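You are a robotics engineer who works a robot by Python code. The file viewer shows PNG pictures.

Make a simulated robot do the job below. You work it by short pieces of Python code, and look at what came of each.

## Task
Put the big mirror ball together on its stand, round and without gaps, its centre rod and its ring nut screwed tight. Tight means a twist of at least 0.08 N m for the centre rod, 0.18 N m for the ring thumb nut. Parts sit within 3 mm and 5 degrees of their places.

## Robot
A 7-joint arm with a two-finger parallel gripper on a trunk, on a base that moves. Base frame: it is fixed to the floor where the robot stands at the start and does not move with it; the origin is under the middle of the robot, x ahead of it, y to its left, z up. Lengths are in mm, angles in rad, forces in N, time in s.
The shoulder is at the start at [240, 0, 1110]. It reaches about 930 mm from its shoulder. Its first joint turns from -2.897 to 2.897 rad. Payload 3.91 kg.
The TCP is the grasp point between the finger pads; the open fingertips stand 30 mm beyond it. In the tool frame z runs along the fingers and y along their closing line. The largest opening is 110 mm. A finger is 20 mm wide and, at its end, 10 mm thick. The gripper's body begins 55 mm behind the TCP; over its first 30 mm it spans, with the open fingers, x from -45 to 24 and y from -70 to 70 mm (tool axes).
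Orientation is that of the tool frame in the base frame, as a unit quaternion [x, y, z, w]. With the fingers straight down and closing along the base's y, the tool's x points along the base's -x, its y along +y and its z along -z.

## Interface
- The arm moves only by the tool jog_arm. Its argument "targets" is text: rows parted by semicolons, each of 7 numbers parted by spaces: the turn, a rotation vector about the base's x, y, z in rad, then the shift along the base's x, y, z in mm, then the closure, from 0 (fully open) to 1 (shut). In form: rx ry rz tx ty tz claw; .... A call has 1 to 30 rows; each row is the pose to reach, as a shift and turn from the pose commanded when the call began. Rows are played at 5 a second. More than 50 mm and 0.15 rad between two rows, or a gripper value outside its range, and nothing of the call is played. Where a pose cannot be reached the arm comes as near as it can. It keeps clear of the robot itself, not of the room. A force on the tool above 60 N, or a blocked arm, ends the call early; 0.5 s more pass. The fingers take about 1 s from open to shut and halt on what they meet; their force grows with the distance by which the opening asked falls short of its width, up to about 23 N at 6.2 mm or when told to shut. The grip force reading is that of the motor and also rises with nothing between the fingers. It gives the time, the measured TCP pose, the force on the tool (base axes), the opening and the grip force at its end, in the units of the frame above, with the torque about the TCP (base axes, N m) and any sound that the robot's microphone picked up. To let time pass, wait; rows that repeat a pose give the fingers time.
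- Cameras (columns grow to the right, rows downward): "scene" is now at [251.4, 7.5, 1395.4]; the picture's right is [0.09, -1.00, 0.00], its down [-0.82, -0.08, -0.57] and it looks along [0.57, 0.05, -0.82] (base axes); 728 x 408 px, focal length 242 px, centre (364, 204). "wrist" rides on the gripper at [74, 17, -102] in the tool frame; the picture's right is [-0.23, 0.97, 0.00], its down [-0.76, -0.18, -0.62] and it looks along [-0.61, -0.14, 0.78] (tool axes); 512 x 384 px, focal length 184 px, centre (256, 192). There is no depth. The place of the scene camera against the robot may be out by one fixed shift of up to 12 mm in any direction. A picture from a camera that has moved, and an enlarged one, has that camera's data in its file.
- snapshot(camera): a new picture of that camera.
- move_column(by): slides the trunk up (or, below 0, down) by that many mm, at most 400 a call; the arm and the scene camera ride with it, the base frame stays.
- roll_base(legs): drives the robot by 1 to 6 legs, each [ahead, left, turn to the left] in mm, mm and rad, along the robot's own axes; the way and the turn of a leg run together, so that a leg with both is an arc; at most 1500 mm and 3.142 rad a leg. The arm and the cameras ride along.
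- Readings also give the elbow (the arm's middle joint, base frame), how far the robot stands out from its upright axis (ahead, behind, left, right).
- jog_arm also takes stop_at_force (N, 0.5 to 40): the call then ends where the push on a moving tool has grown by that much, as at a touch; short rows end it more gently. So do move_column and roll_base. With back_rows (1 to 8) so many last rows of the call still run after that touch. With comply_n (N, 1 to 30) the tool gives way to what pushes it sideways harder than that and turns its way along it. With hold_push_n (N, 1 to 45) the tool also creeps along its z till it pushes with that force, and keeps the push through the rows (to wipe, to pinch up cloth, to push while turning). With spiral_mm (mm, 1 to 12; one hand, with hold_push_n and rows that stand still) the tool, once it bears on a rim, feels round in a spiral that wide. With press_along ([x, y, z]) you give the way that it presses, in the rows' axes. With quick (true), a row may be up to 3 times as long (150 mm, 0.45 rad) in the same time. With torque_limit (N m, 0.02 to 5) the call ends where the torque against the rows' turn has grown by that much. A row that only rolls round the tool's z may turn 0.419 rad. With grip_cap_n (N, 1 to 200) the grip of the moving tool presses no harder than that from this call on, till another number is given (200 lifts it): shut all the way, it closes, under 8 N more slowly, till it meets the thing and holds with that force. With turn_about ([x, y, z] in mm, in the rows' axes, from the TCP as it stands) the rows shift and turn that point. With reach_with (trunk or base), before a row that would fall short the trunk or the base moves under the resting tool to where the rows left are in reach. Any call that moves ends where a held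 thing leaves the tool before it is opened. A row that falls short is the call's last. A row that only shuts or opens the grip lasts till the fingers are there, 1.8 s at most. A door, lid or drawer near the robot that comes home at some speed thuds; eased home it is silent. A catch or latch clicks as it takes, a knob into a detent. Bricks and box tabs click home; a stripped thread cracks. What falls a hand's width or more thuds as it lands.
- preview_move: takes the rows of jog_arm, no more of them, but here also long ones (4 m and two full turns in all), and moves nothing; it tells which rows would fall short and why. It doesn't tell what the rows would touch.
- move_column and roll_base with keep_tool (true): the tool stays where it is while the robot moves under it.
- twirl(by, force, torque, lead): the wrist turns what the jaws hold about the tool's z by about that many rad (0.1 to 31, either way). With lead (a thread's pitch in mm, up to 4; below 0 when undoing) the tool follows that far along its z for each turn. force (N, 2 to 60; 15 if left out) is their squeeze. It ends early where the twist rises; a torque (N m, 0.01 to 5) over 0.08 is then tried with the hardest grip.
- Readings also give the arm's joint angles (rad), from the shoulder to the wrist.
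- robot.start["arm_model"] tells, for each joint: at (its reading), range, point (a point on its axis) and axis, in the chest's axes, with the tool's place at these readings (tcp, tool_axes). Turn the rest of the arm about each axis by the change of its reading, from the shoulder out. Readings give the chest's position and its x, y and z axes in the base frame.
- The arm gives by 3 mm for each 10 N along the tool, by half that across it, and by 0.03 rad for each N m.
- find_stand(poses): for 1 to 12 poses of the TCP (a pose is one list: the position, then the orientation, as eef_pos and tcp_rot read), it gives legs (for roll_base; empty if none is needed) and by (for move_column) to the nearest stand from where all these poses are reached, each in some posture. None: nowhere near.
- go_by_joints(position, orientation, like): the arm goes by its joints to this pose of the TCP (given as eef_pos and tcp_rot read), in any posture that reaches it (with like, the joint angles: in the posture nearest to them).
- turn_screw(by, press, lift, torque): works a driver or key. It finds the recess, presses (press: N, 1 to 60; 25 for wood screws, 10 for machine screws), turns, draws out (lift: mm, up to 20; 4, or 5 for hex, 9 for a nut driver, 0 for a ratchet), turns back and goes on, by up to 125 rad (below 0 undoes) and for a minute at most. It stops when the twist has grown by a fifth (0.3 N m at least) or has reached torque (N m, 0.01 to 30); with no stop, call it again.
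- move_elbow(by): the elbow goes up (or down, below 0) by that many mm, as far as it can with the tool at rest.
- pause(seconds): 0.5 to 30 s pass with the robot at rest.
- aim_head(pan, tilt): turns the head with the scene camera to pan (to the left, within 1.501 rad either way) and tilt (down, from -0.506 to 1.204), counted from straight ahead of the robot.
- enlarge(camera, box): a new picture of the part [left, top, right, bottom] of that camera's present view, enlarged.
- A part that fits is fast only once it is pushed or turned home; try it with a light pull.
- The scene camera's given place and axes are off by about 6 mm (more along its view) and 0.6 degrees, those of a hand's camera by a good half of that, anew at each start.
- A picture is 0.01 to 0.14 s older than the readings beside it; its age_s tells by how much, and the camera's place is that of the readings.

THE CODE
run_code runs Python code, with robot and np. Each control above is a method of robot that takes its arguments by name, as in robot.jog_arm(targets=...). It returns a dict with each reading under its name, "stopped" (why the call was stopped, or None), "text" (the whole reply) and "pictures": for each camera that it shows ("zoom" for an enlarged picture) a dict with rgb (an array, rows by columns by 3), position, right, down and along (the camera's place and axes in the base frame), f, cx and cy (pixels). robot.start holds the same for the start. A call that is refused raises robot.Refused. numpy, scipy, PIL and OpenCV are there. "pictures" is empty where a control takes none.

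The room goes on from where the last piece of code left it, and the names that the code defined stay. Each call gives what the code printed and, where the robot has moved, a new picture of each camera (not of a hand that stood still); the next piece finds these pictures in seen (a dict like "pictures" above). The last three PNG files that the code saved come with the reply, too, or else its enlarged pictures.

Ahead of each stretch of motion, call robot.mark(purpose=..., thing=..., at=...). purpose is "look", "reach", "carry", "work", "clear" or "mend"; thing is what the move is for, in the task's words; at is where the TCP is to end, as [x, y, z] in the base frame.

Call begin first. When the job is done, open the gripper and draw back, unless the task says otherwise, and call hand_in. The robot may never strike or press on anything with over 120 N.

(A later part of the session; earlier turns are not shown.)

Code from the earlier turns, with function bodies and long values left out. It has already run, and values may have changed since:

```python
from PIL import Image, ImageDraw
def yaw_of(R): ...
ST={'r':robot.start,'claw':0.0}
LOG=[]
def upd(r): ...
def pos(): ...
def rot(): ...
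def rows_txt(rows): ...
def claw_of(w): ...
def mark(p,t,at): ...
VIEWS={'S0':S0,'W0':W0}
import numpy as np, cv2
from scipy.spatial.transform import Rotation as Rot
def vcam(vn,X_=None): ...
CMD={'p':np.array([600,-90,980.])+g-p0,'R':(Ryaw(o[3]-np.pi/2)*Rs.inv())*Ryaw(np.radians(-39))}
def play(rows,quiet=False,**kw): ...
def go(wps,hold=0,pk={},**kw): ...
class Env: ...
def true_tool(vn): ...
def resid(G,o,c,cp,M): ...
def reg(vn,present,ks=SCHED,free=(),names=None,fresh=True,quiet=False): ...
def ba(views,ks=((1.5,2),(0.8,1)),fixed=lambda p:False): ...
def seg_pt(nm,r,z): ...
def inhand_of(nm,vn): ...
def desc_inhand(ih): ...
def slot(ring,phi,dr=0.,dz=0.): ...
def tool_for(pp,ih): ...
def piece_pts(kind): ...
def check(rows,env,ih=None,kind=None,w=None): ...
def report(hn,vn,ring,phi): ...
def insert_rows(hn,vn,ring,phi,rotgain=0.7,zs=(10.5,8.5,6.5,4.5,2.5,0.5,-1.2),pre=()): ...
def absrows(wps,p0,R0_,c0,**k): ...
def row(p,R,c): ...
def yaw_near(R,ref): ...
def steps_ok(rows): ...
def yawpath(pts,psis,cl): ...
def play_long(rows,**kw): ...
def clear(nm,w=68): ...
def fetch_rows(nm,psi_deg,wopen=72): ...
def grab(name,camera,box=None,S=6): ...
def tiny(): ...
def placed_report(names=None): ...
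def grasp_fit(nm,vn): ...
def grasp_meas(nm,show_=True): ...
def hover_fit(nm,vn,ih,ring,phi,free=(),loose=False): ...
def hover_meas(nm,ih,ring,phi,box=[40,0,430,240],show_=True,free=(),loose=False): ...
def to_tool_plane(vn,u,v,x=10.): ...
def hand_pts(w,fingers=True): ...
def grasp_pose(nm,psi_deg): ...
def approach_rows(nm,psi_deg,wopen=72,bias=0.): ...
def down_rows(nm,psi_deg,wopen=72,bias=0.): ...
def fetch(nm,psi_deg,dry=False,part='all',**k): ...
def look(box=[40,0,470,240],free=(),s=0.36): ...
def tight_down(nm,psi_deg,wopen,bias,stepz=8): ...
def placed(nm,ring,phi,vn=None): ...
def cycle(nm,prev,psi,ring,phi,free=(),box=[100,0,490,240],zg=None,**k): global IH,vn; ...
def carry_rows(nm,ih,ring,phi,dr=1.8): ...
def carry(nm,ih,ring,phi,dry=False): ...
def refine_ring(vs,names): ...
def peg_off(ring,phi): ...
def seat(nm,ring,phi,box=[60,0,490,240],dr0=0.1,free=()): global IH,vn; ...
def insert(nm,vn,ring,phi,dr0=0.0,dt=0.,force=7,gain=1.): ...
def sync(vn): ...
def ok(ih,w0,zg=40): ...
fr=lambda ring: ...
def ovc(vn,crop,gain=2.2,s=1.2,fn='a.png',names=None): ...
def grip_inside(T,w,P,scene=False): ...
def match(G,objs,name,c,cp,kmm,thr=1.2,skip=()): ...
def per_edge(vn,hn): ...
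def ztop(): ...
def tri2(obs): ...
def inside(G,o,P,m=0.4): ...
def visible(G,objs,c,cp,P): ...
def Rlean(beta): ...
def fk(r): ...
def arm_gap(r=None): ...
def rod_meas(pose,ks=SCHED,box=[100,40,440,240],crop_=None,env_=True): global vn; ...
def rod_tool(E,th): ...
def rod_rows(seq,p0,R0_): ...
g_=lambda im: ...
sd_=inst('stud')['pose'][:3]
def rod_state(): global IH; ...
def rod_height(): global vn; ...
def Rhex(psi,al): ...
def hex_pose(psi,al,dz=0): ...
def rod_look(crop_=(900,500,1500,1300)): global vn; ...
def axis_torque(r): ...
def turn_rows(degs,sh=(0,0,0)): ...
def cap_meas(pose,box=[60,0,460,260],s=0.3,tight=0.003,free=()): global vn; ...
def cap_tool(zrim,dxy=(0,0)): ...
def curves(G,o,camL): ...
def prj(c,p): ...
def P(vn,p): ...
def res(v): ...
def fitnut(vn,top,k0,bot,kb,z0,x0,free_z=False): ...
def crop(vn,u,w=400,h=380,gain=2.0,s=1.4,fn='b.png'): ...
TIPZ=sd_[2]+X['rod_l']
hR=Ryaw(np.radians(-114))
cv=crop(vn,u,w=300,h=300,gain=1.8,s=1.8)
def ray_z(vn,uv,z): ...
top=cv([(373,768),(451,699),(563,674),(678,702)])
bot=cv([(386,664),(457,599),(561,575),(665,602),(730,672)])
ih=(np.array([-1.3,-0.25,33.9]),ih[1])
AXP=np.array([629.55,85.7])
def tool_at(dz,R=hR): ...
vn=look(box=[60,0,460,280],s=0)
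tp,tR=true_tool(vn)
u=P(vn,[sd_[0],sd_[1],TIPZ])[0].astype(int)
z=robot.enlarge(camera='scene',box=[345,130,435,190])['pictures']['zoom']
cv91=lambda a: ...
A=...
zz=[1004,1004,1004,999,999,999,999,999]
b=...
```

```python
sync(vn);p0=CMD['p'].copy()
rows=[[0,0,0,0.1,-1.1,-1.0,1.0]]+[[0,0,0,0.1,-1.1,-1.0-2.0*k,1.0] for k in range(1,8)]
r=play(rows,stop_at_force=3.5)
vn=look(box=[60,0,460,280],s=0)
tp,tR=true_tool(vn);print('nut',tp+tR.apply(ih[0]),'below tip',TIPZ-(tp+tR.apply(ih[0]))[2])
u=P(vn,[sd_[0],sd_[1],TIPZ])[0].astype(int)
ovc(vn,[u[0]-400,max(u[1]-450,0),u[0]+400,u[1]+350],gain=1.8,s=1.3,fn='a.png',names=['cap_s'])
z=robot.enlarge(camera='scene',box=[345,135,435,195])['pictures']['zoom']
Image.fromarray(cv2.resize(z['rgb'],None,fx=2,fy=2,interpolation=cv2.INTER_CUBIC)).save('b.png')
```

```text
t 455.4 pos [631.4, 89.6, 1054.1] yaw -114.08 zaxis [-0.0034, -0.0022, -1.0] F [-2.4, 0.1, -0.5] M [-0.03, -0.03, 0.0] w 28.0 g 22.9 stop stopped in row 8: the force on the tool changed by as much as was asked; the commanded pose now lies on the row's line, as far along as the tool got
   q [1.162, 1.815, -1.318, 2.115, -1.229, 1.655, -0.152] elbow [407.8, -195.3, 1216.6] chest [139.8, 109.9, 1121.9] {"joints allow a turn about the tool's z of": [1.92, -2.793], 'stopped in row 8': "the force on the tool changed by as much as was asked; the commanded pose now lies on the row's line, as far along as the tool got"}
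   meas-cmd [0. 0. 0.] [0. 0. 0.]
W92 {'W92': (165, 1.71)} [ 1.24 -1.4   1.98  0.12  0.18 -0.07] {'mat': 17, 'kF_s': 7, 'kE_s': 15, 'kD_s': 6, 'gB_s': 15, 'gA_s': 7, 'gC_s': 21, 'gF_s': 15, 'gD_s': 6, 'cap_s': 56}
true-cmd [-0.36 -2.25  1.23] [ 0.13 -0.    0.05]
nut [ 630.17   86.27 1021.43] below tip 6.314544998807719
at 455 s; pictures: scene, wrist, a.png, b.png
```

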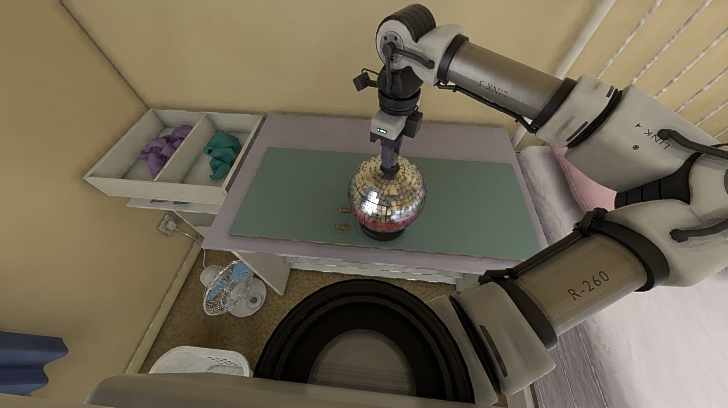

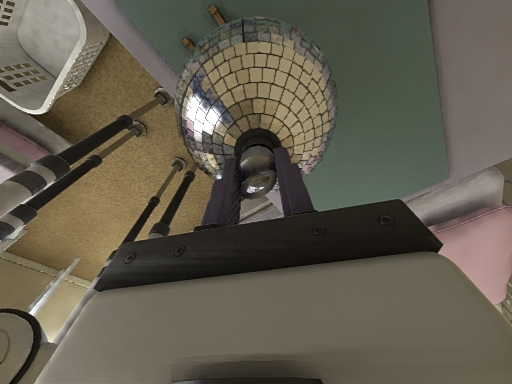

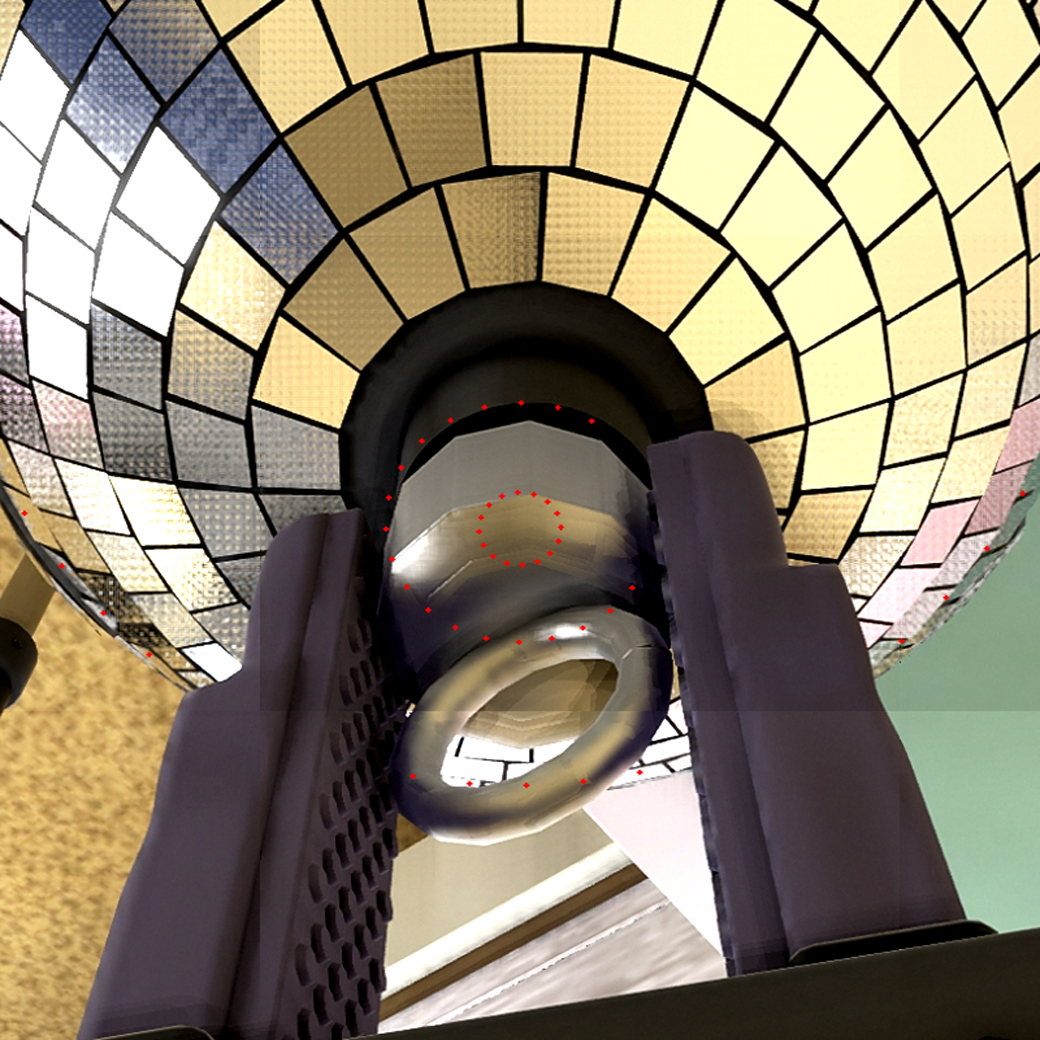

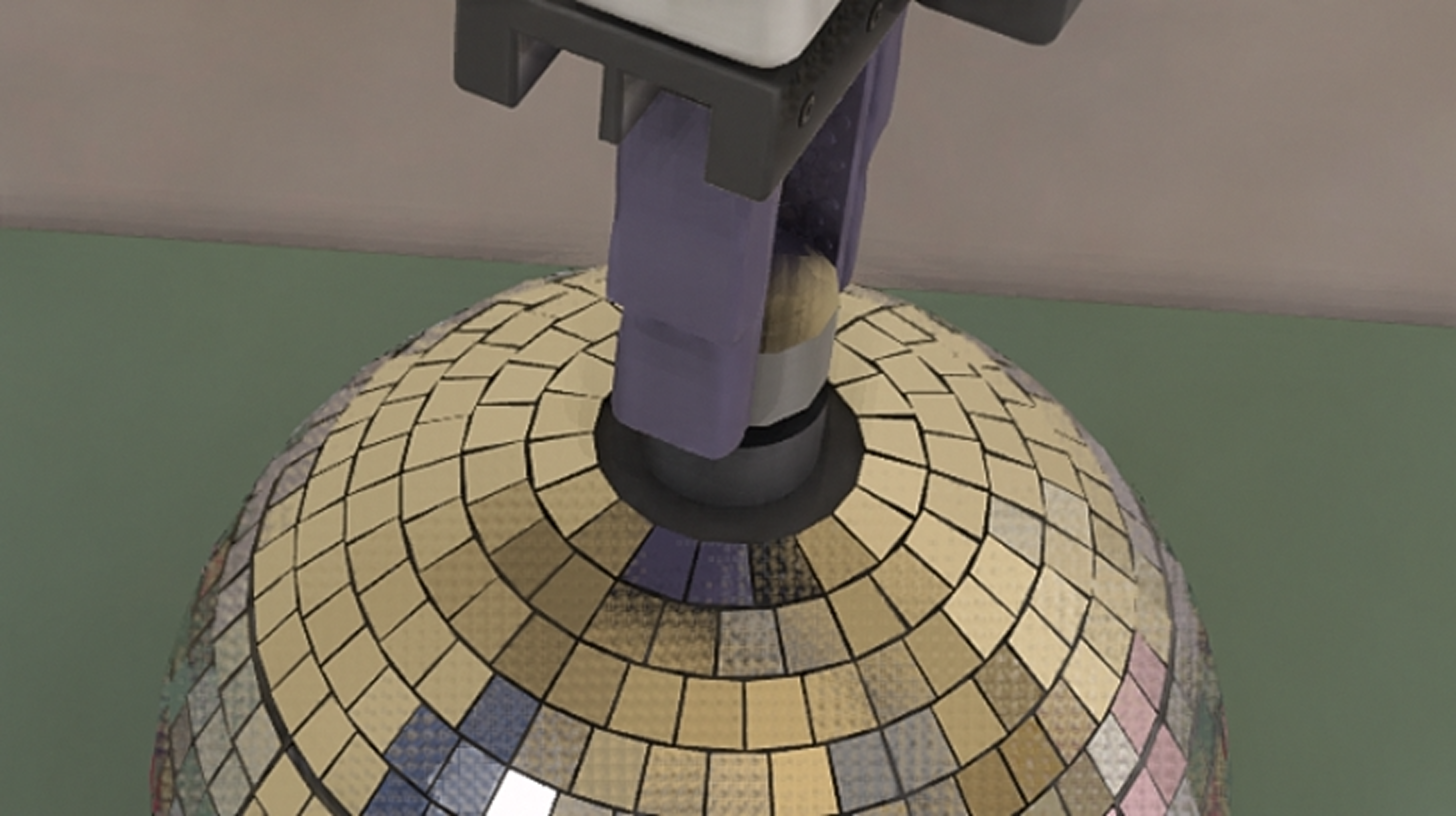

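```python
sync(vn)
R0=CMD['R'];p0=CMD['p'].copy()
npos=p0+R0.apply(ih[0])+[-0.7,-0.1,0];print(npos)
rows=[]
N=12;tot=1.72
for k in range(1,N+1):
    R=Rot.from_rotvec([0,0,-tot*k/N])*R0
    p=npos-R.apply(ih[0])+[0,0,-0.5*min(k,2)/2-1.25*tot*k/N/(2*np.pi)]
    rows.append(row(p,R,1.0))
print(np.round(rows,2))
pv=robot.preview_move(targets=rows_txt(rows));print(pv['text'][:400])
```

```text
[ 629.83   86.15 1021.58]
[[ 0.   -0.   -0.14 -0.55 -0.24 -0.28  1.  ]
 [ 0.    0.   -0.29 -0.43 -0.39 -0.56  1.  ]
 [-0.    0.   -0.43 -0.33 -0.56 -0.59  1.  ]
 [ 0.    0.   -0.57 -0.25 -0.75 -0.61  1.  ]
 [ 0.    0.   -0.72 -0.2  -0.94 -0.64  1.  ]
 [ 0.    0.   -0.86 -0.18 -1.14 -0.67  1.  ]
 [ 0.    0.   -1.   -0.19 -1.33 -0.7   1.  ]
 [-0.    0.   -1.15 -0.22 -1.53 -0.73  1.  ]
 [ 0.    0.   -1.29 -0.29 -1.72 -0.76  1.  ]
 [-0.    0.   -1.43 -0.38 -1.9  -0.79  1.  ]
 [ 0.    0.   -1.58 -0.49 -2.06 -0.81  1.  ]
 [ 0.    0.   -1.72 -0.63 -2.2  -0.84  1.  ]]
every row is in reach
at 455 s; pictures: scene, wrist
```

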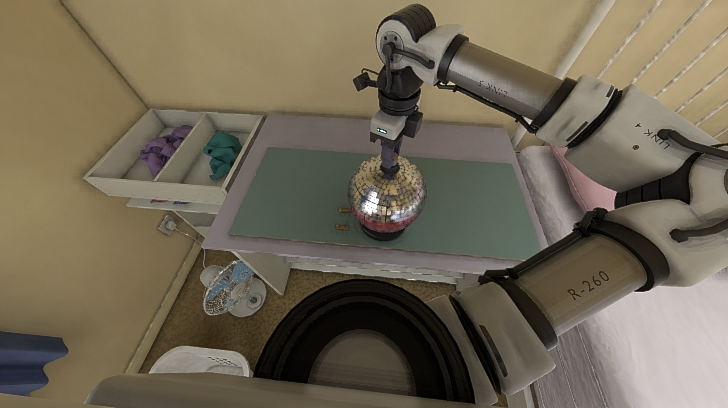

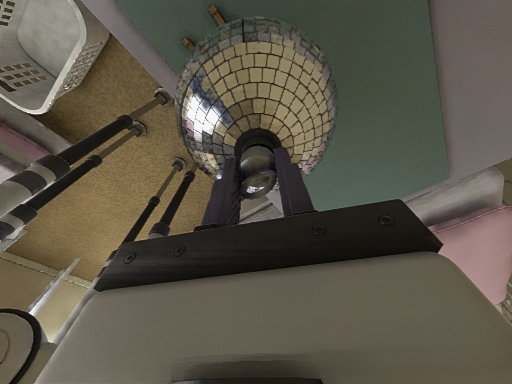

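```python
mark('work','ring nut',tool_at(-12))
r=play(rows,torque_limit=0.2)
vn=look(box=[60,0,460,280],s=0)
tp,tR=true_tool(vn);print('tool',tp,'nut',tp+tR.apply(ih[0]),'below tip',TIPZ-(tp+tR.apply(ih[0]))[2])
u=P(vn,[sd_[0],sd_[1],TIPZ])[0].astype(int)
ovc(vn,[u[0]-400,max(u[1]-450,0),u[0]+400,u[1]+350],gain=1.8,s=1.3,fn='a.png',names=['cap_s'])
z=robot.enlarge(camera='scene',box=[345,135,435,195])['pictures']['zoom']
Image.fromarray(cv2.resize(z['rgb'],None,fx=2,fy=2,interpolation=cv2.INTER_CUBIC)).save('b.png')
```

```text
t 458.3 pos [629.1, 87.4, 1052.7] yaw 147.12 zaxis [-0.0033, 0.0031, -1.0] F [1.7, 2.8, 0.1] M [-0.03, -0.03, 0.04] w 28.0 g 22.8 stop None
   q [1.185, 1.873, -1.347, 2.117, -1.196, 1.595, 1.548] elbow [401.3, -189.0, 1234.8] chest [140.1, 110.1, 1122.3] {"joints allow a turn about the tool's z of": [1.396, -4.538]}
   meas-cmd [-1.67  2.27 -1.94] [-0.01  0.22 -0.3 ]
W93 {'W93': (178, 1.11)} [ 0.82  1.64  1.8  -0.36  0.03  0.28] {'mat': 40, 'kC_s': 18, 'kD_s': 12, 'gB_s': 6, 'gA_s': 15, 'gE_s': 4, 'gC_s': 4, 'gF_s': 10, 'gD_s': 14, 'cap_s': 55}
true-cmd [-1.23  2.02  0.56] [-0.43  0.06 -0.06]
tool [ 629.54   87.15 1055.2 ] nut [ 628.57   87.92 1021.29] below tip 6.453636127571144
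at 458 s; pictures: scene, wrist, a.png, b.png
```

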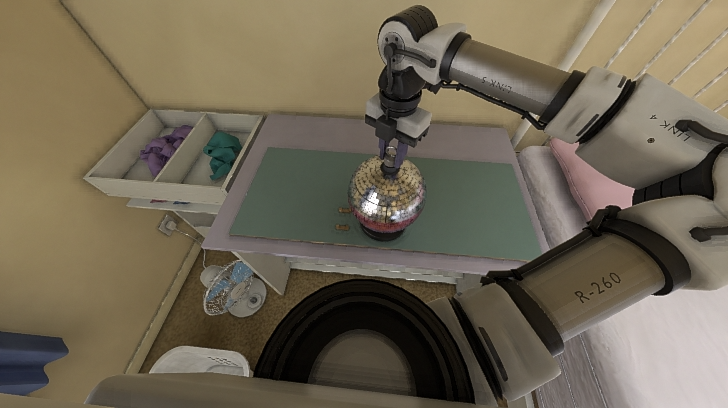

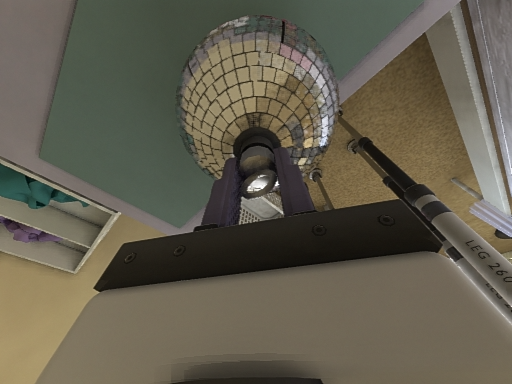

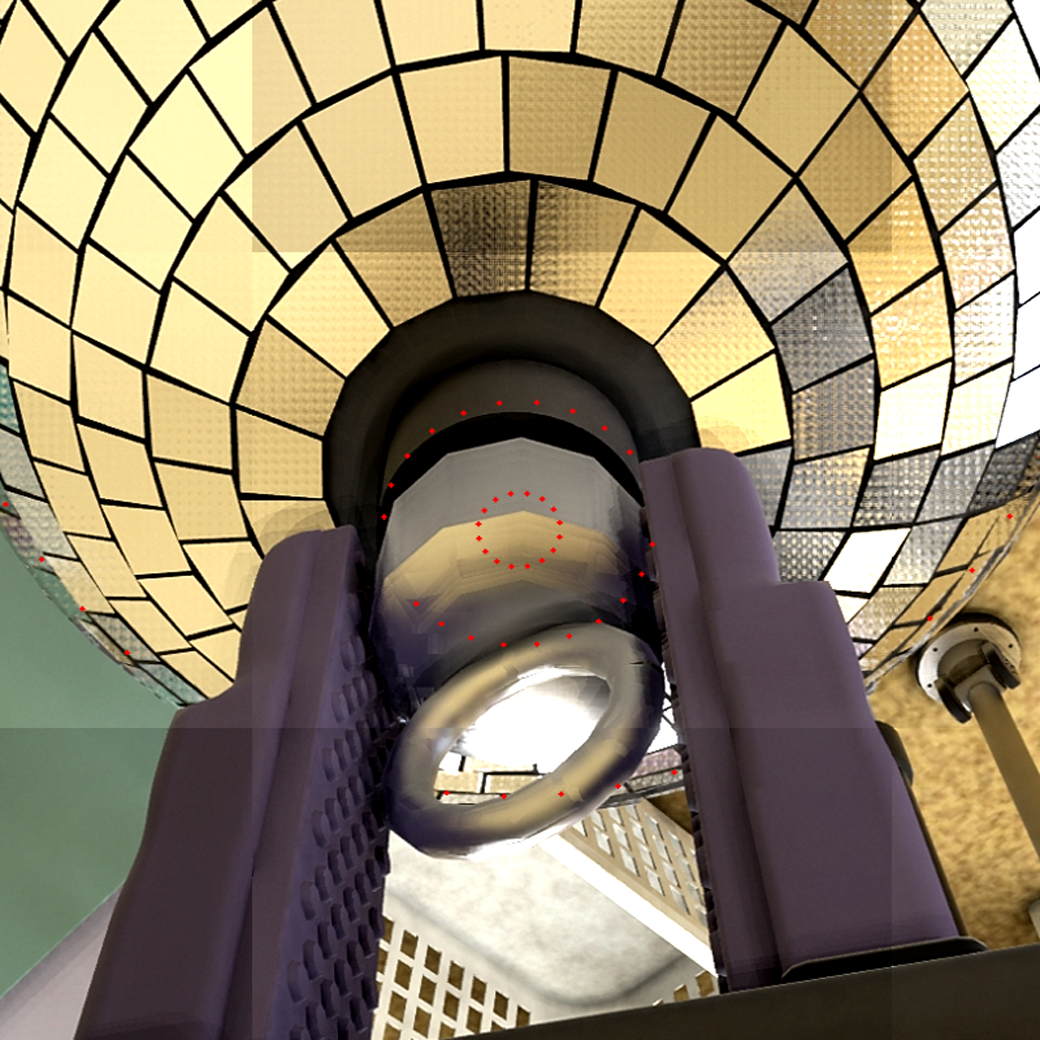

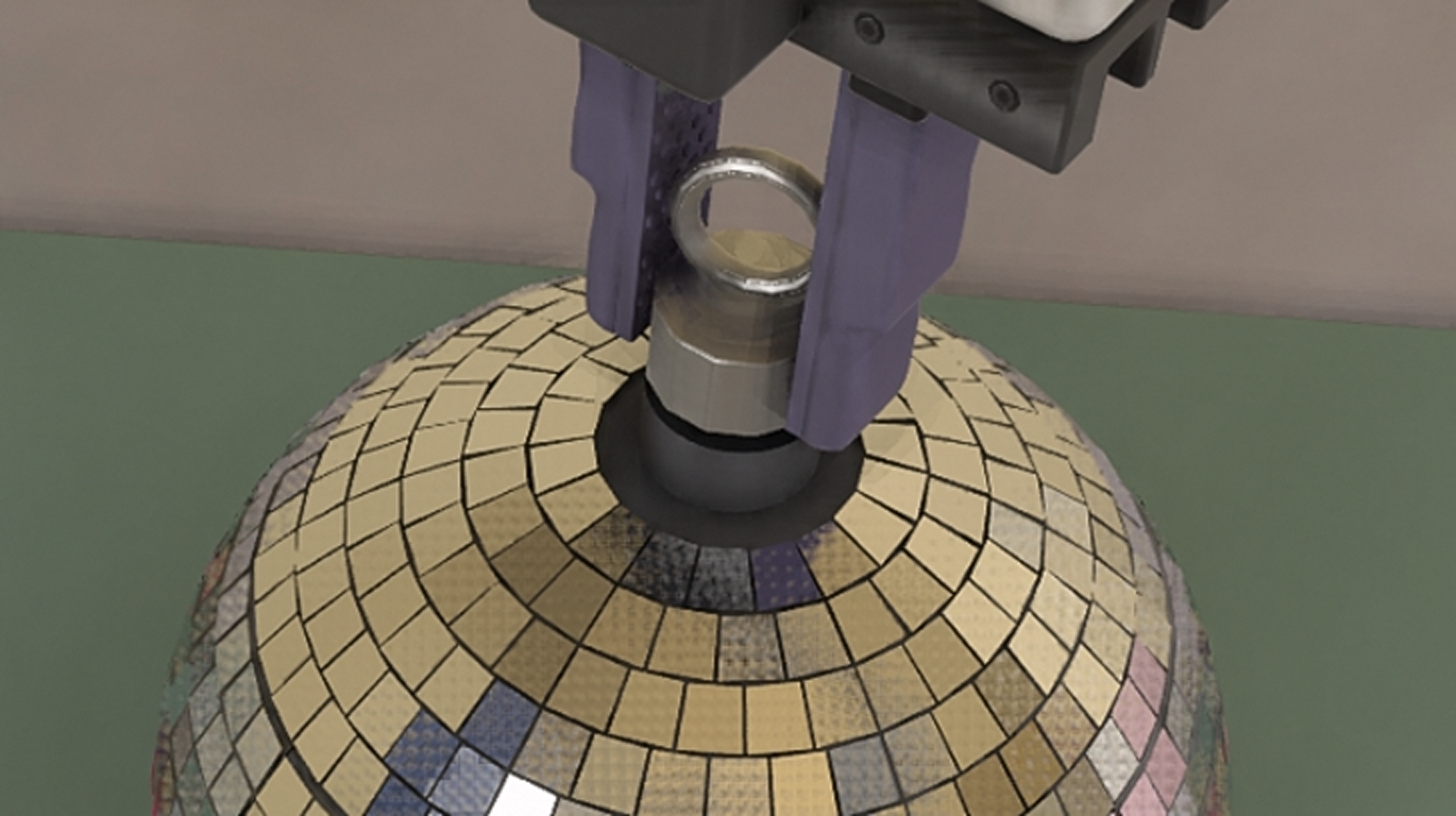

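```python
cw=claw_of(38)
za=-rot().apply([0,0,1]);za=np.array([0,0,1.]) if abs(za[2])>0.99995 else za
sh=[-0.7,1.0,0.0]
rows=[[0,0,0,0,0,0,cw]]+[list(za*a)+sh+[cw] for a in np.r_[0.14,0.14+np.arange(1,6)*(2.094-0.14)/5]]
r=play(rows)
r=upd(robot.twirl(by=31,force=20,torque=0.24,lead=1.25))
print(r['text'])
CMD['p']=pos();CMD['R']=rot();ST['claw']=claw_of(r['gripper_width'])
vn=look(box=[60,0,460,280],s=0)
tp,tR=true_tool(vn);print('tool',tp)
u=P(vn,[sd_[0],sd_[1],TIPZ])[0].astype(int)
ovc(vn,[u[0]-400,max(u[1]-450,0),u[0]+400,u[1]+350],gain=1.8,s=1.3,fn='a.png',names=['cap_s'])
z=robot.enlarge(camera='scene',box=[345,135,435,195])['pictures']['zoom']
Image.fromarray(cv2.resize(z['rgb'],None,fx=2,fy=2,interpolation=cv2.INTER_CUBIC)).save('b.png')
```

```text
t 460.7 pos [627.9, 87.6, 1053.8] yaw -92.59 zaxis [0.0028, -0.0029, -1.0] F [0.2, -0.6, 0.0] M [0.0, 0.01, -0.02] w 38.4 g 0.1 stop None
   q [1.155, 1.768, -1.286, 2.124, -1.257, 1.703, -0.504] elbow [414.5, -195.0, 1201.8] chest [140.2, 110.2, 1120.7] {"joints allow a turn about the tool's z of": [2.269, -2.443]}
   meas-cmd [-2.17  1.47 -0.84] [-0.1  -0.34  0.01]
time: 522.4
eef_pos: [629.0, 88.1, 1049.8]
tcp_rot: [0.979, -0.202, 0.0, 0.0]
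wrist_force: [-0.4, 0.1, 0.5]
mean force: [-0.03, 0.26, -0.23]
moment: [0.01, 0.02, 0.02]
gripper_width: 45.0
grip_force: 0.1
joint angles: [1.206, 1.986, -1.4, 2.119, -1.131, 1.494, 1.34]
elbow: [391.7, -180.0, 1267.3]
trunk travel left (down, up): [-632.0, 50.0]
robot x, y, heading: [-2.1, 112.5, 0.001]
stands out: [716.0, 340.0, 340.0, 368.0]
chest position: [139.0, 110.6, 1117.2]
chest axes: [[1.0, 0.002, 0.0], [-0.002, 1.0, 0.0], [0.0, 0.0, 1.0]]
head pan, tilt: [0.093, 0.967]
fingers rolled: 17.628
strokes: 7
W94 {'W94': (193, 1.59)} [-1.02  1.71  4.66 -0.62 -0.26  0.25] {'mat': 34, 'kC_s': 18, 'kD_s': 12, 'gB_s': 13, 'gA_s': 15, 'gE_s': 7, 'gC_s': 10, 'gF_s': 12, 'gD_s': 16, 'cap_s': 56}
true-cmd [-0.85 -0.06  3.7 ] [-0.6  -0.46  0.17]
tool [ 628.15   88.04 1053.5 ]
at 522 s; pictures: scene, wrist, a.png, b.png
```

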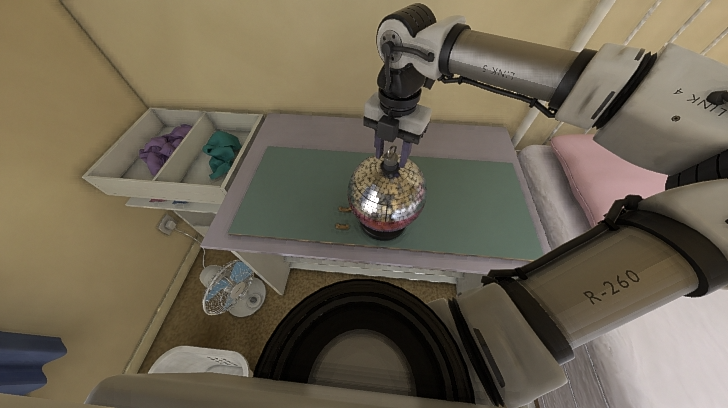

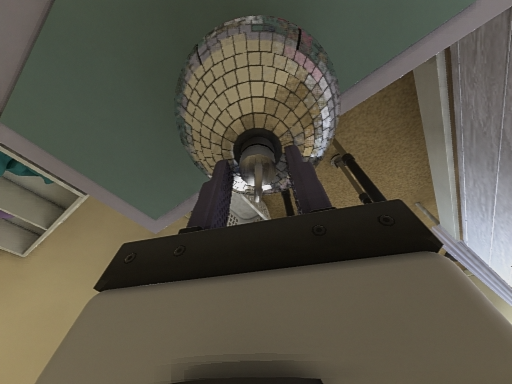

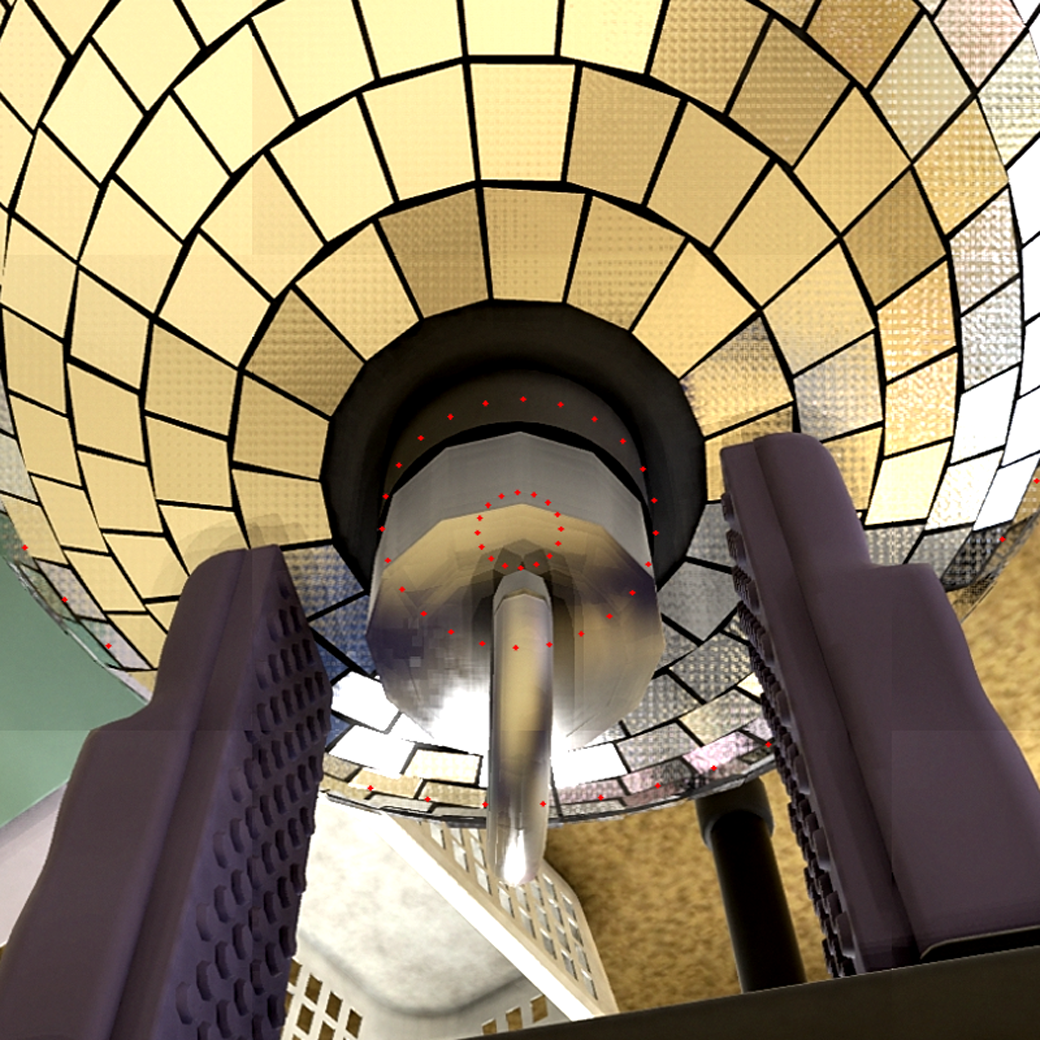

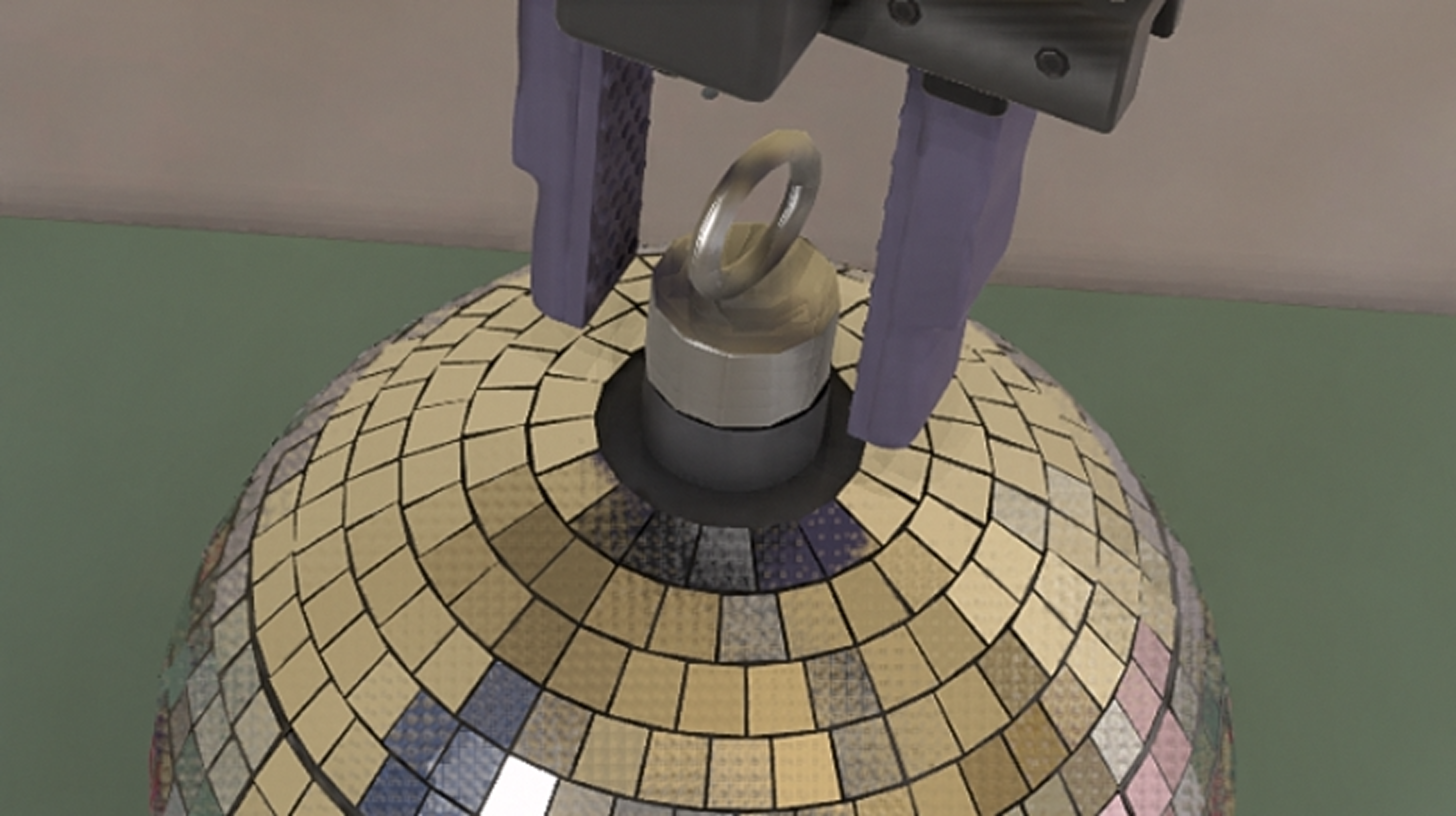

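```python
r=upd(robot.twirl(by=15,force=20,torque=0.24,lead=1.25))
print(r['text'])
CMD['p']=pos();CMD['R']=rot();ST['claw']=claw_of(r['gripper_width'])
vn=look(box=[60,0,460,280],s=0)
tp,tR=true_tool(vn);print('tool',tp)
u=P(vn,[sd_[0],sd_[1],TIPZ])[0].astype(int)
ovc(vn,[u[0]-400,max(u[1]-450,0),u[0]+400,u[1]+350],gain=1.8,s=1.3,fn='a.png',names=['cap_s'])
z=robot.enlarge(camera='scene',box=[345,135,435,195])['pictures']['zoom']
Image.fromarray(cv2.resize(z['rgb'],None,fx=2,fy=2,interpolation=cv2.INTER_CUBIC)).save('b.png')
```

```text
time: 558.0
eef_pos: [629.5, 88.6, 1049.6]
tcp_rot: [0.991, 0.136, 0.0, 0.0]
wrist_force: [0.0, -0.4, 0.8]
mean force: [-0.08, 0.03, 0.07]
moment: [0.01, 0.02, -0.02]
gripper_width: 44.7
grip_force: 0.0
joint angles: [1.134, 1.703, -1.257, 2.121, -1.29, 1.763, 0.763]
elbow: [421.1, -197.8, 1174.5]
trunk travel left (down, up): [-632.0, 50.0]
robot x, y, heading: [-2.1, 112.5, 0.001]
stands out: [730.0, 340.0, 340.0, 374.0]
chest position: [139.0, 110.6, 1117.4]
chest axes: [[1.0, 0.002, 0.0], [-0.002, 1.0, 0.0], [0.0, 0.0, 1.0]]
head pan, tilt: [0.093, 0.967]
fingers rolled: 5.742
strokes: 4
stopped: the twist at the wrist rose to the torque asked for
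W95 {'W95': (192, 1.32)} [-1.07 -1.31  0.62  0.21 -0.19 -0.04] {'mat': 20, 'kE_s': 11, 'kC_s': 10, 'kD_s': 10, 'gB_s': 13, 'gA_s': 19, 'gC_s': 9, 'gF_s': 21, 'gD_s': 15, 'cap_s': 64}
true-cmd [-0.53 -2.8   0.33] [ 0.16 -0.21  0.01]
tool [ 628.97   85.8  1049.93]
at 558 s; pictures: scene, wrist, a.png, b.png
```

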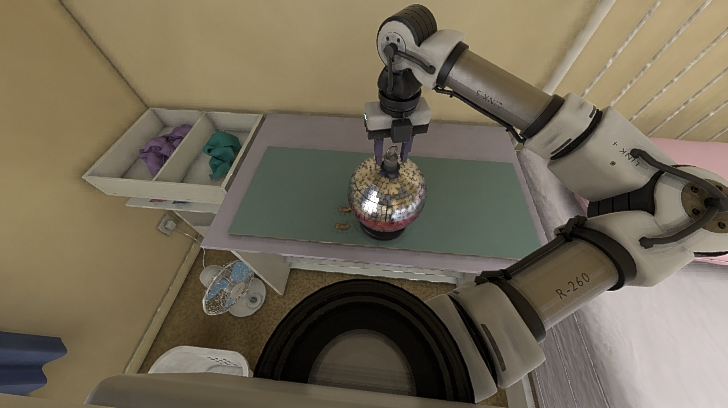

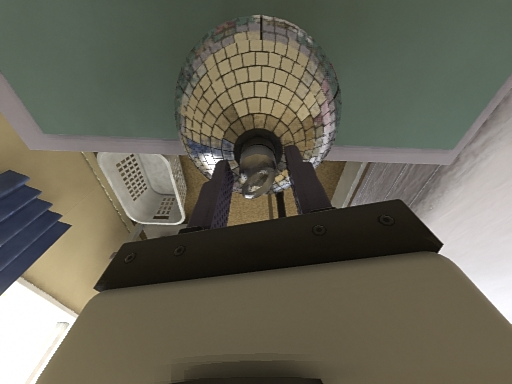

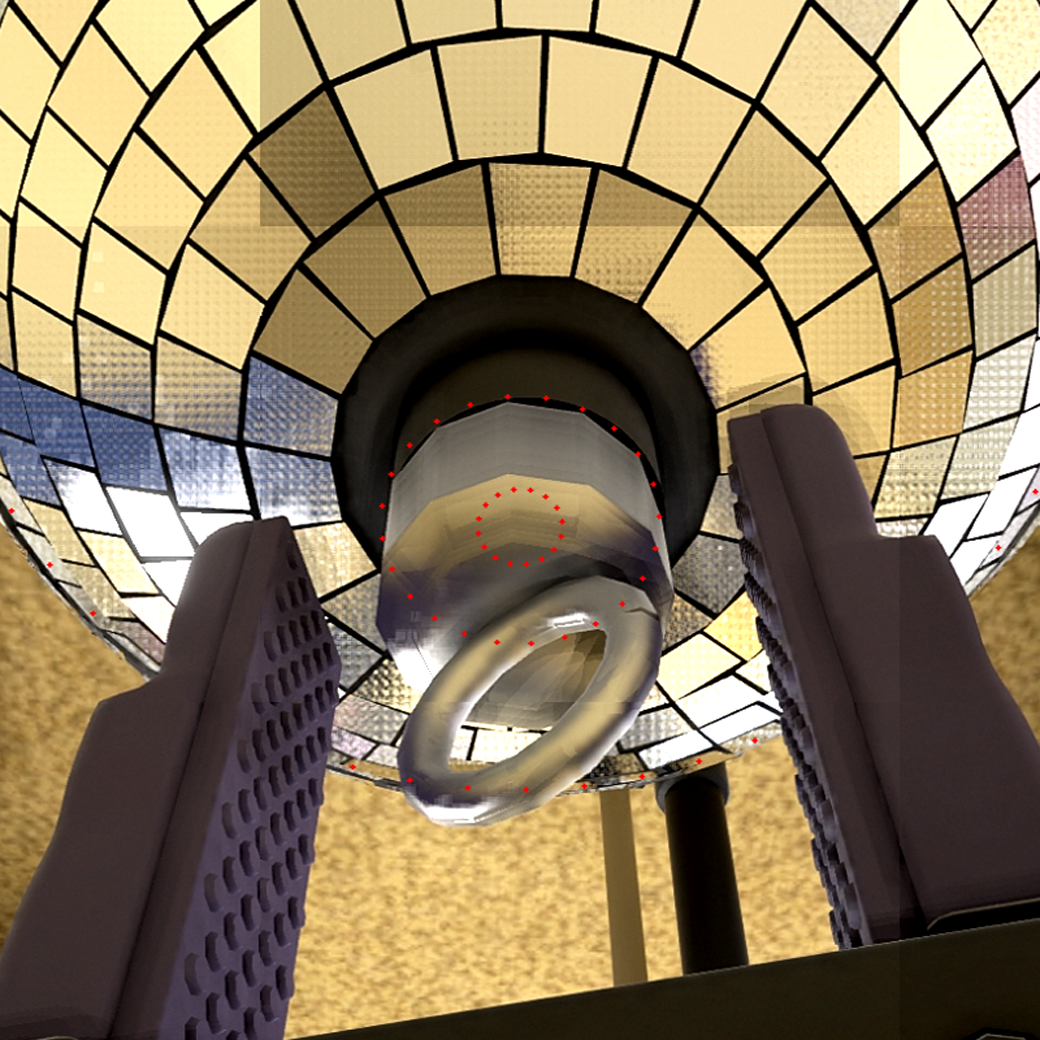

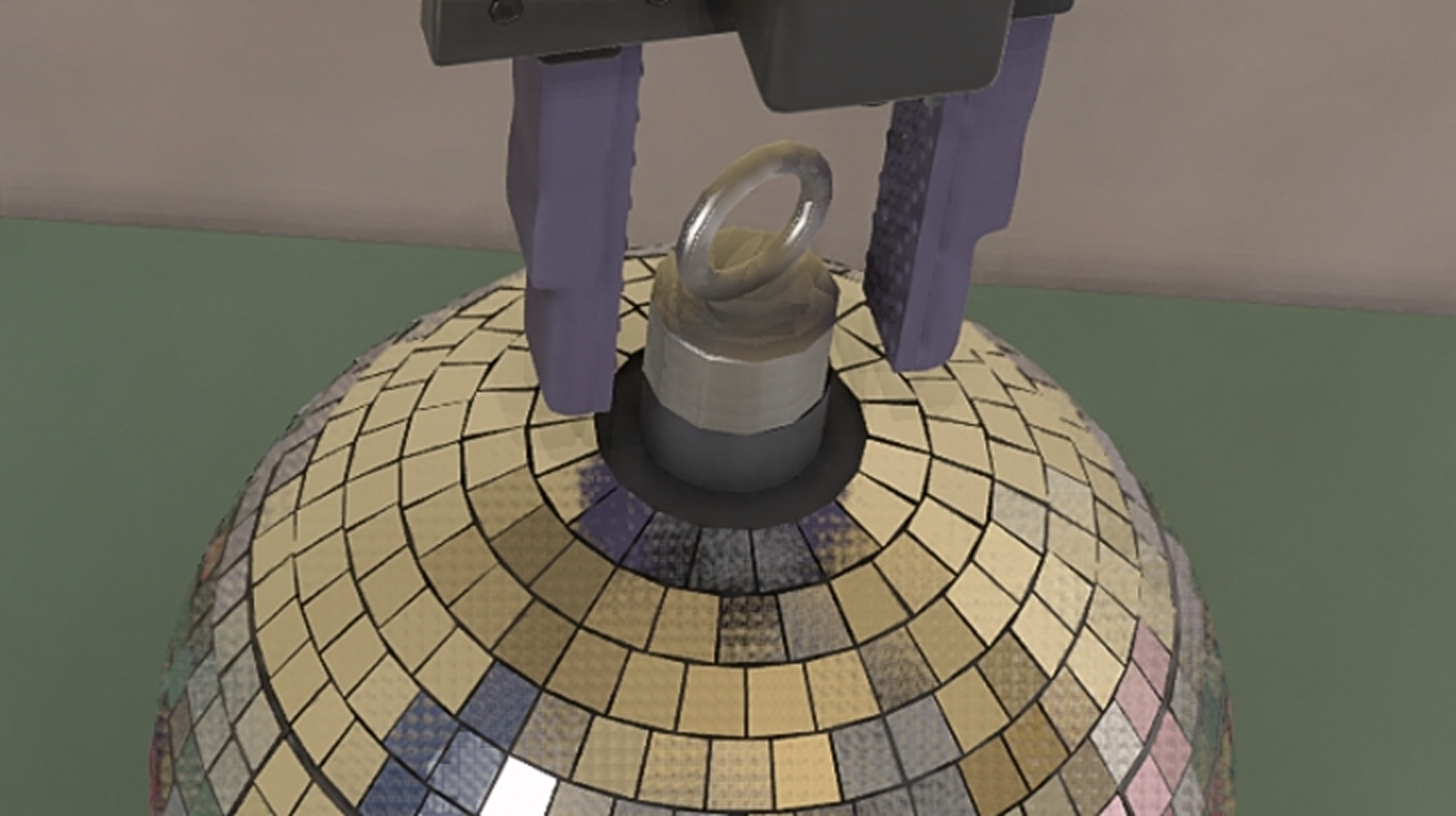

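```python
for i,l in enumerate(LOG):
    if 'strokes' in l or (i>0 and any('strokes' in LOG[j] for j in range(max(0,i-8),i))):
        print(i,l['time'],l['eef_pos'],'yaw %.1f'%np.degrees(yaw_of(Rot.from_quat(l['tcp_rot']))),l['moment'],l['gripper_width'],l.get('fingers rolled'),l['stopped'])
```

```text
102 358.7 [630.0, 88.6, 1015.2] yaw -12.1 [0.0, -0.02, 0.02] 14.5 12.601 None
103 408.2 [627.8, 86.9, 1013.2] yaw 139.9 [0.05, -0.03, 0.0] 14.0 12.846 it turns too hard, or the strokes slip, at about 0.08 N m
104 411.8 [619.3, 92.8, 974.4] yaw 155.9 [-0.03, -0.02, 0.01] 36.2 None None
105 413.8 [619.7, 93.1, 955.7] yaw 155.2 [-0.04, -0.03, 0.0] 16.8 None None
106 418.3 [620.7, 95.1, 955.6] yaw 143.5 [0.03, -0.02, 0.12] 16.8 None None
107 418.8 [620.7, 95.1, 955.6] yaw 143.5 [-0.01, -0.01, 0.12] 16.8 None None
108 419.3 [620.7, 95.1, 955.6] yaw 143.5 [-0.02, 0.01, 0.11] 16.8 None None
109 419.8 [620.7, 95.1, 955.6] yaw 143.5 [-0.03, -0.03, 0.1] 16.8 None None
110 420.4 [620.7, 95.1, 955.6] yaw 143.5 [0.0, -0.04, 0.12] 16.8 None None
111 422.9 [619.0, 95.8, 1076.1] yaw 143.5 [-0.03, 0.01, 0.01] 39.7 None None
127 522.4 [629.0, 88.1, 1049.8] yaw 156.7 [0.01, 0.02, 0.02] 45.0 17.628 None
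128 558.0 [629.5, 88.6, 1049.6] yaw -164.4 [0.01, 0.02, -0.02] 44.7 5.742 the twist at the wrist rose to the torque asked for
at 558 s; pictures: none, as the robot has not moved
```

```python
cvx=lambda a:(np.array(a,float)+0.5)/1.3-0.5+np.array([u[0]-400,max(u[1]-450,0)])
top=cvx([(385,572),(429,506),(509,474),(592,484),(655,537)])
bot=cvx([(393,486),(435,429),(508,402),(586,414),(642,461)])
for fz in (False,True):
    b=fitnut(vn,top,2,bot,2,963.3+52.5,sd_,fz);print(b.x,np.degrees(b.x[2])%30,b.fun.round(1))
tp,tR=true_tool(vn);print(tp+tR.apply([0,0,26]),np.degrees(yaw_of(tR)),'closing line',np.degrees(np.arctan2(*tR.apply([0,1,0])[1::-1]))%30)
```

```text
[628.61  85.74   2.26] 9.697256677458228 [-0.4 -7.5  1.9 -0.7 -0.8  2.  -1.1  2.2 -1.2 -3.8  1.2  1.2  2.3  3.2  0.1  3.1 -1.6  1.3 -0.2 -1.8]
[630.14  85.81   2.26   3.04] 9.720243980409037 [-2.8 -5.7  0.3 -0.  -1.   2.1  0.4  2.4  1.4 -2.7 -0.8  1.5  1.   2.5 -0.   1.9 -0.4  0.3  2.  -2. ]
[ 629.07   85.87 1023.93] -164.36555922857195 closing line 15.63484312045965
at 558 s; pictures: none, as the robot has not moved
```

```python
mark('work','ring nut',pos())
a0=np.radians(9)
r=play([[0,0,a0/2,0,0,0,claw_of(40)],[0,0,a0,0,0,0,claw_of(35)],[0,0,a0,0,0,0,1.0]])
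m0=r['moment'][2]
r=play([[0,0,-0.014*k,0,0,-0.003*k,1.0] for k in range(1,26)],torque_limit=0.23)
ms=[r['moment'][2]]
for i in range(4):
    r=upd(robot.pause(seconds=0.5));ms.append(r['moment'][2])
print(ms,np.mean(ms),r['mean force'],r['gripper_width'])
z=robot.enlarge(camera='scene',box=[345,135,435,195])['pictures']['zoom']
Image.fromarray(cv2.resize(z['rgb'],None,fx=2,fy=2,interpolation=cv2.INTER_CUBIC)).save('b.png')
```

```text
t 559.3 pos [629.5, 88.7, 1049.5] yaw -155.63 zaxis [0.002, 0.0004, -1.0] F [-0.7, -1.1, 0.6] M [0.01, 0.01, -0.04] w 28.6 g 22.8 stop None
   q [1.147, 1.749, -1.278, 2.117, -1.264, 1.724, 0.595] elbow [418.2, -195.4, 1188.2] chest [140.1, 110.8, 1115.0] {"joints allow a turn about the tool's z of": [2.443, -3.665]}
   meas-cmd [ 0.   0.1 -0.1] [ 0.02 -0.11 -0.25]
t 562.2 pos [629.4, 88.5, 1049.5] yaw -160.55 zaxis [-0.0003, 0.002, -1.0] F [-0.1, 0.4, -0.1] M [0.0, 0.04, -0.19] w 27.9 g 23.1 stop stopped in row 9: the torque grew by the amount asked; the commanded pose is now the measured one
   q [1.152, 1.759, -1.283, 2.117, -1.257, 1.712, 0.681] elbow [414.9, -198.2, 1192.0] chest [140.2, 110.8, 1115.0] {"joints allow a turn about the tool's z of": [2.269, -3.665], 'stopped in row 9': 'the torque grew by the amount asked; the commanded pose is now the measured one'}
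   meas-cmd [0. 0. 0.] [0. 0. 0.]
[-0.19, -0.14, -0.14, -0.12, -0.12] -0.14200000000000002 [-0.34, 0.51, -0.11] 27.9
at 564 s; pictures: scene, wrist, b.png
```

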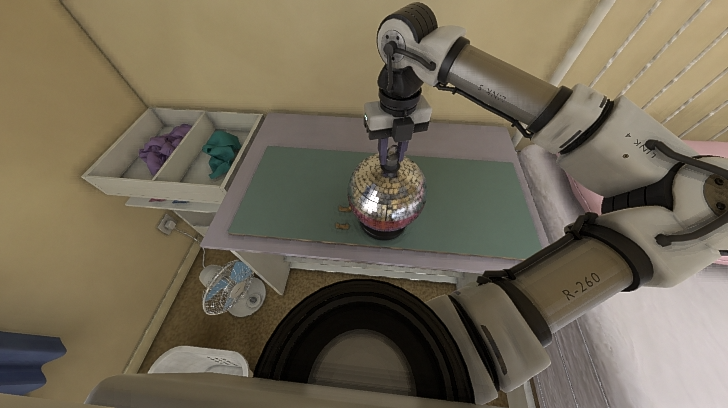

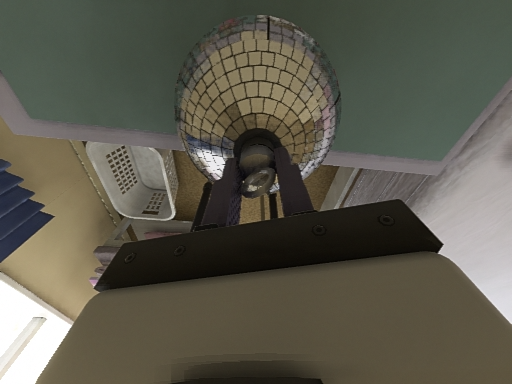

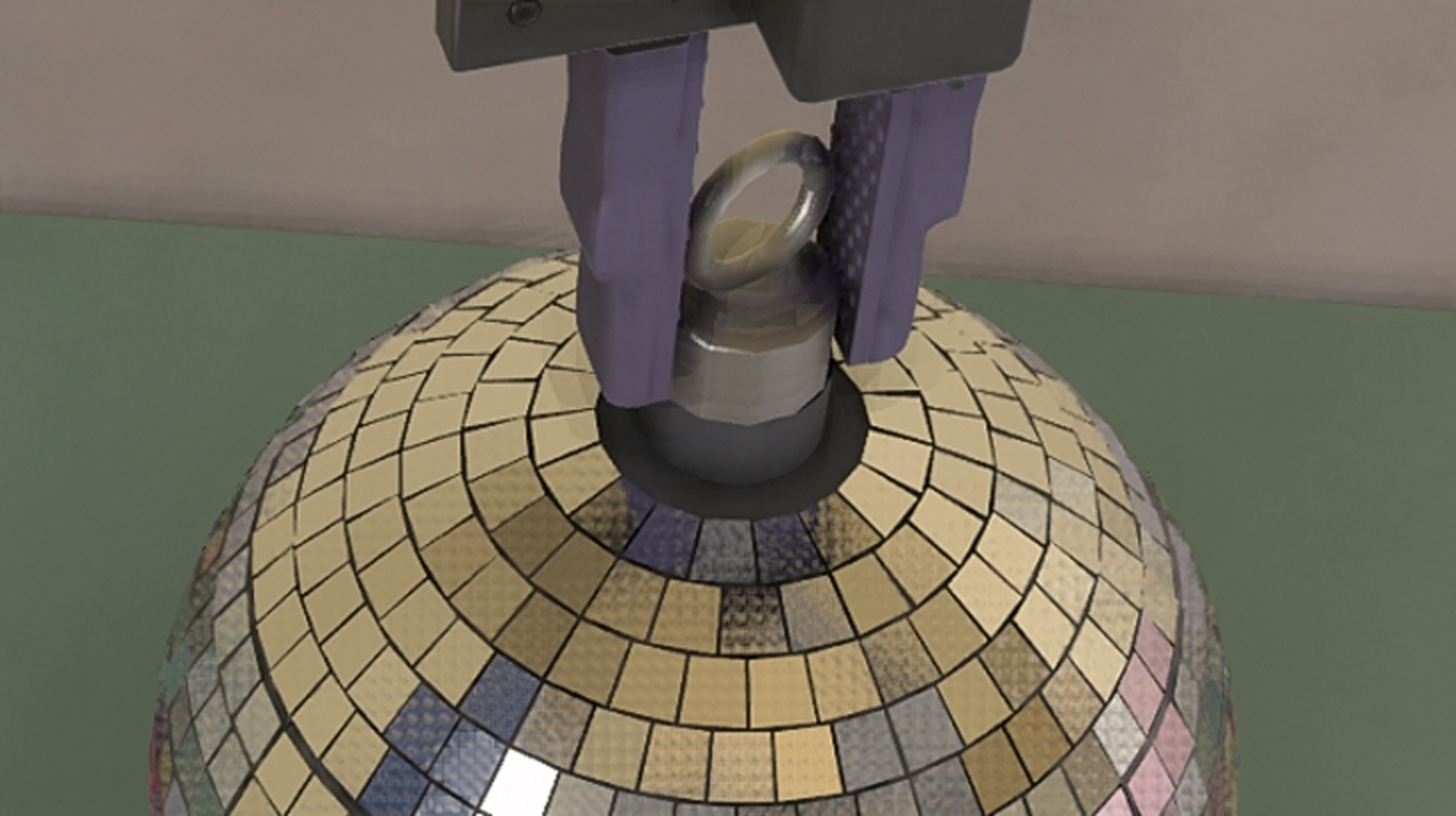

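```python
r=play([[0,0,-0.007*k,0,0,0,1.0] for k in range(1,6)]+[[0,0,-0.035,0,0,0,1.0]]*2)
ms=[r['moment'][2]]
for i in range(3):
    r=upd(robot.pause(seconds=0.5));ms.append(r['moment'][2])
print(ms,np.mean(ms),r['mean force'],r['gripper_width'])
z=robot.enlarge(camera='scene',box=[345,135,435,195])['pictures']['zoom']
Image.fromarray(cv2.resize(z['rgb'],None,fx=2,fy=2,interpolation=cv2.INTER_CUBIC)).save('b.png')
```

```text
t 565.7 pos [629.3, 88.5, 1049.5] yaw -161.58 zaxis [0.002, 0.0003, -1.0] F [0.3, -0.1, 0.7] M [-0.02, 0.0, 0.26] w 27.8 g 23.1 stop None
   q [1.152, 1.763, -1.283, 2.119, -1.255, 1.709, 0.698] elbow [413.9, -195.2, 1192.5] chest [140.2, 110.8, 1115.0] {'mean force': [0.27, -0.29, -0.28], "joints allow a turn about the tool's z of": [2.269, -3.665]}
   meas-cmd [-0.1  0.   0. ] [-0.1  -0.13  0.97]
[0.26, 0.16, 0.23, 0.13] 0.195 [2.56, 0.24, -0.01] 27.8
at 567 s; pictures: scene, wrist, b.png
```

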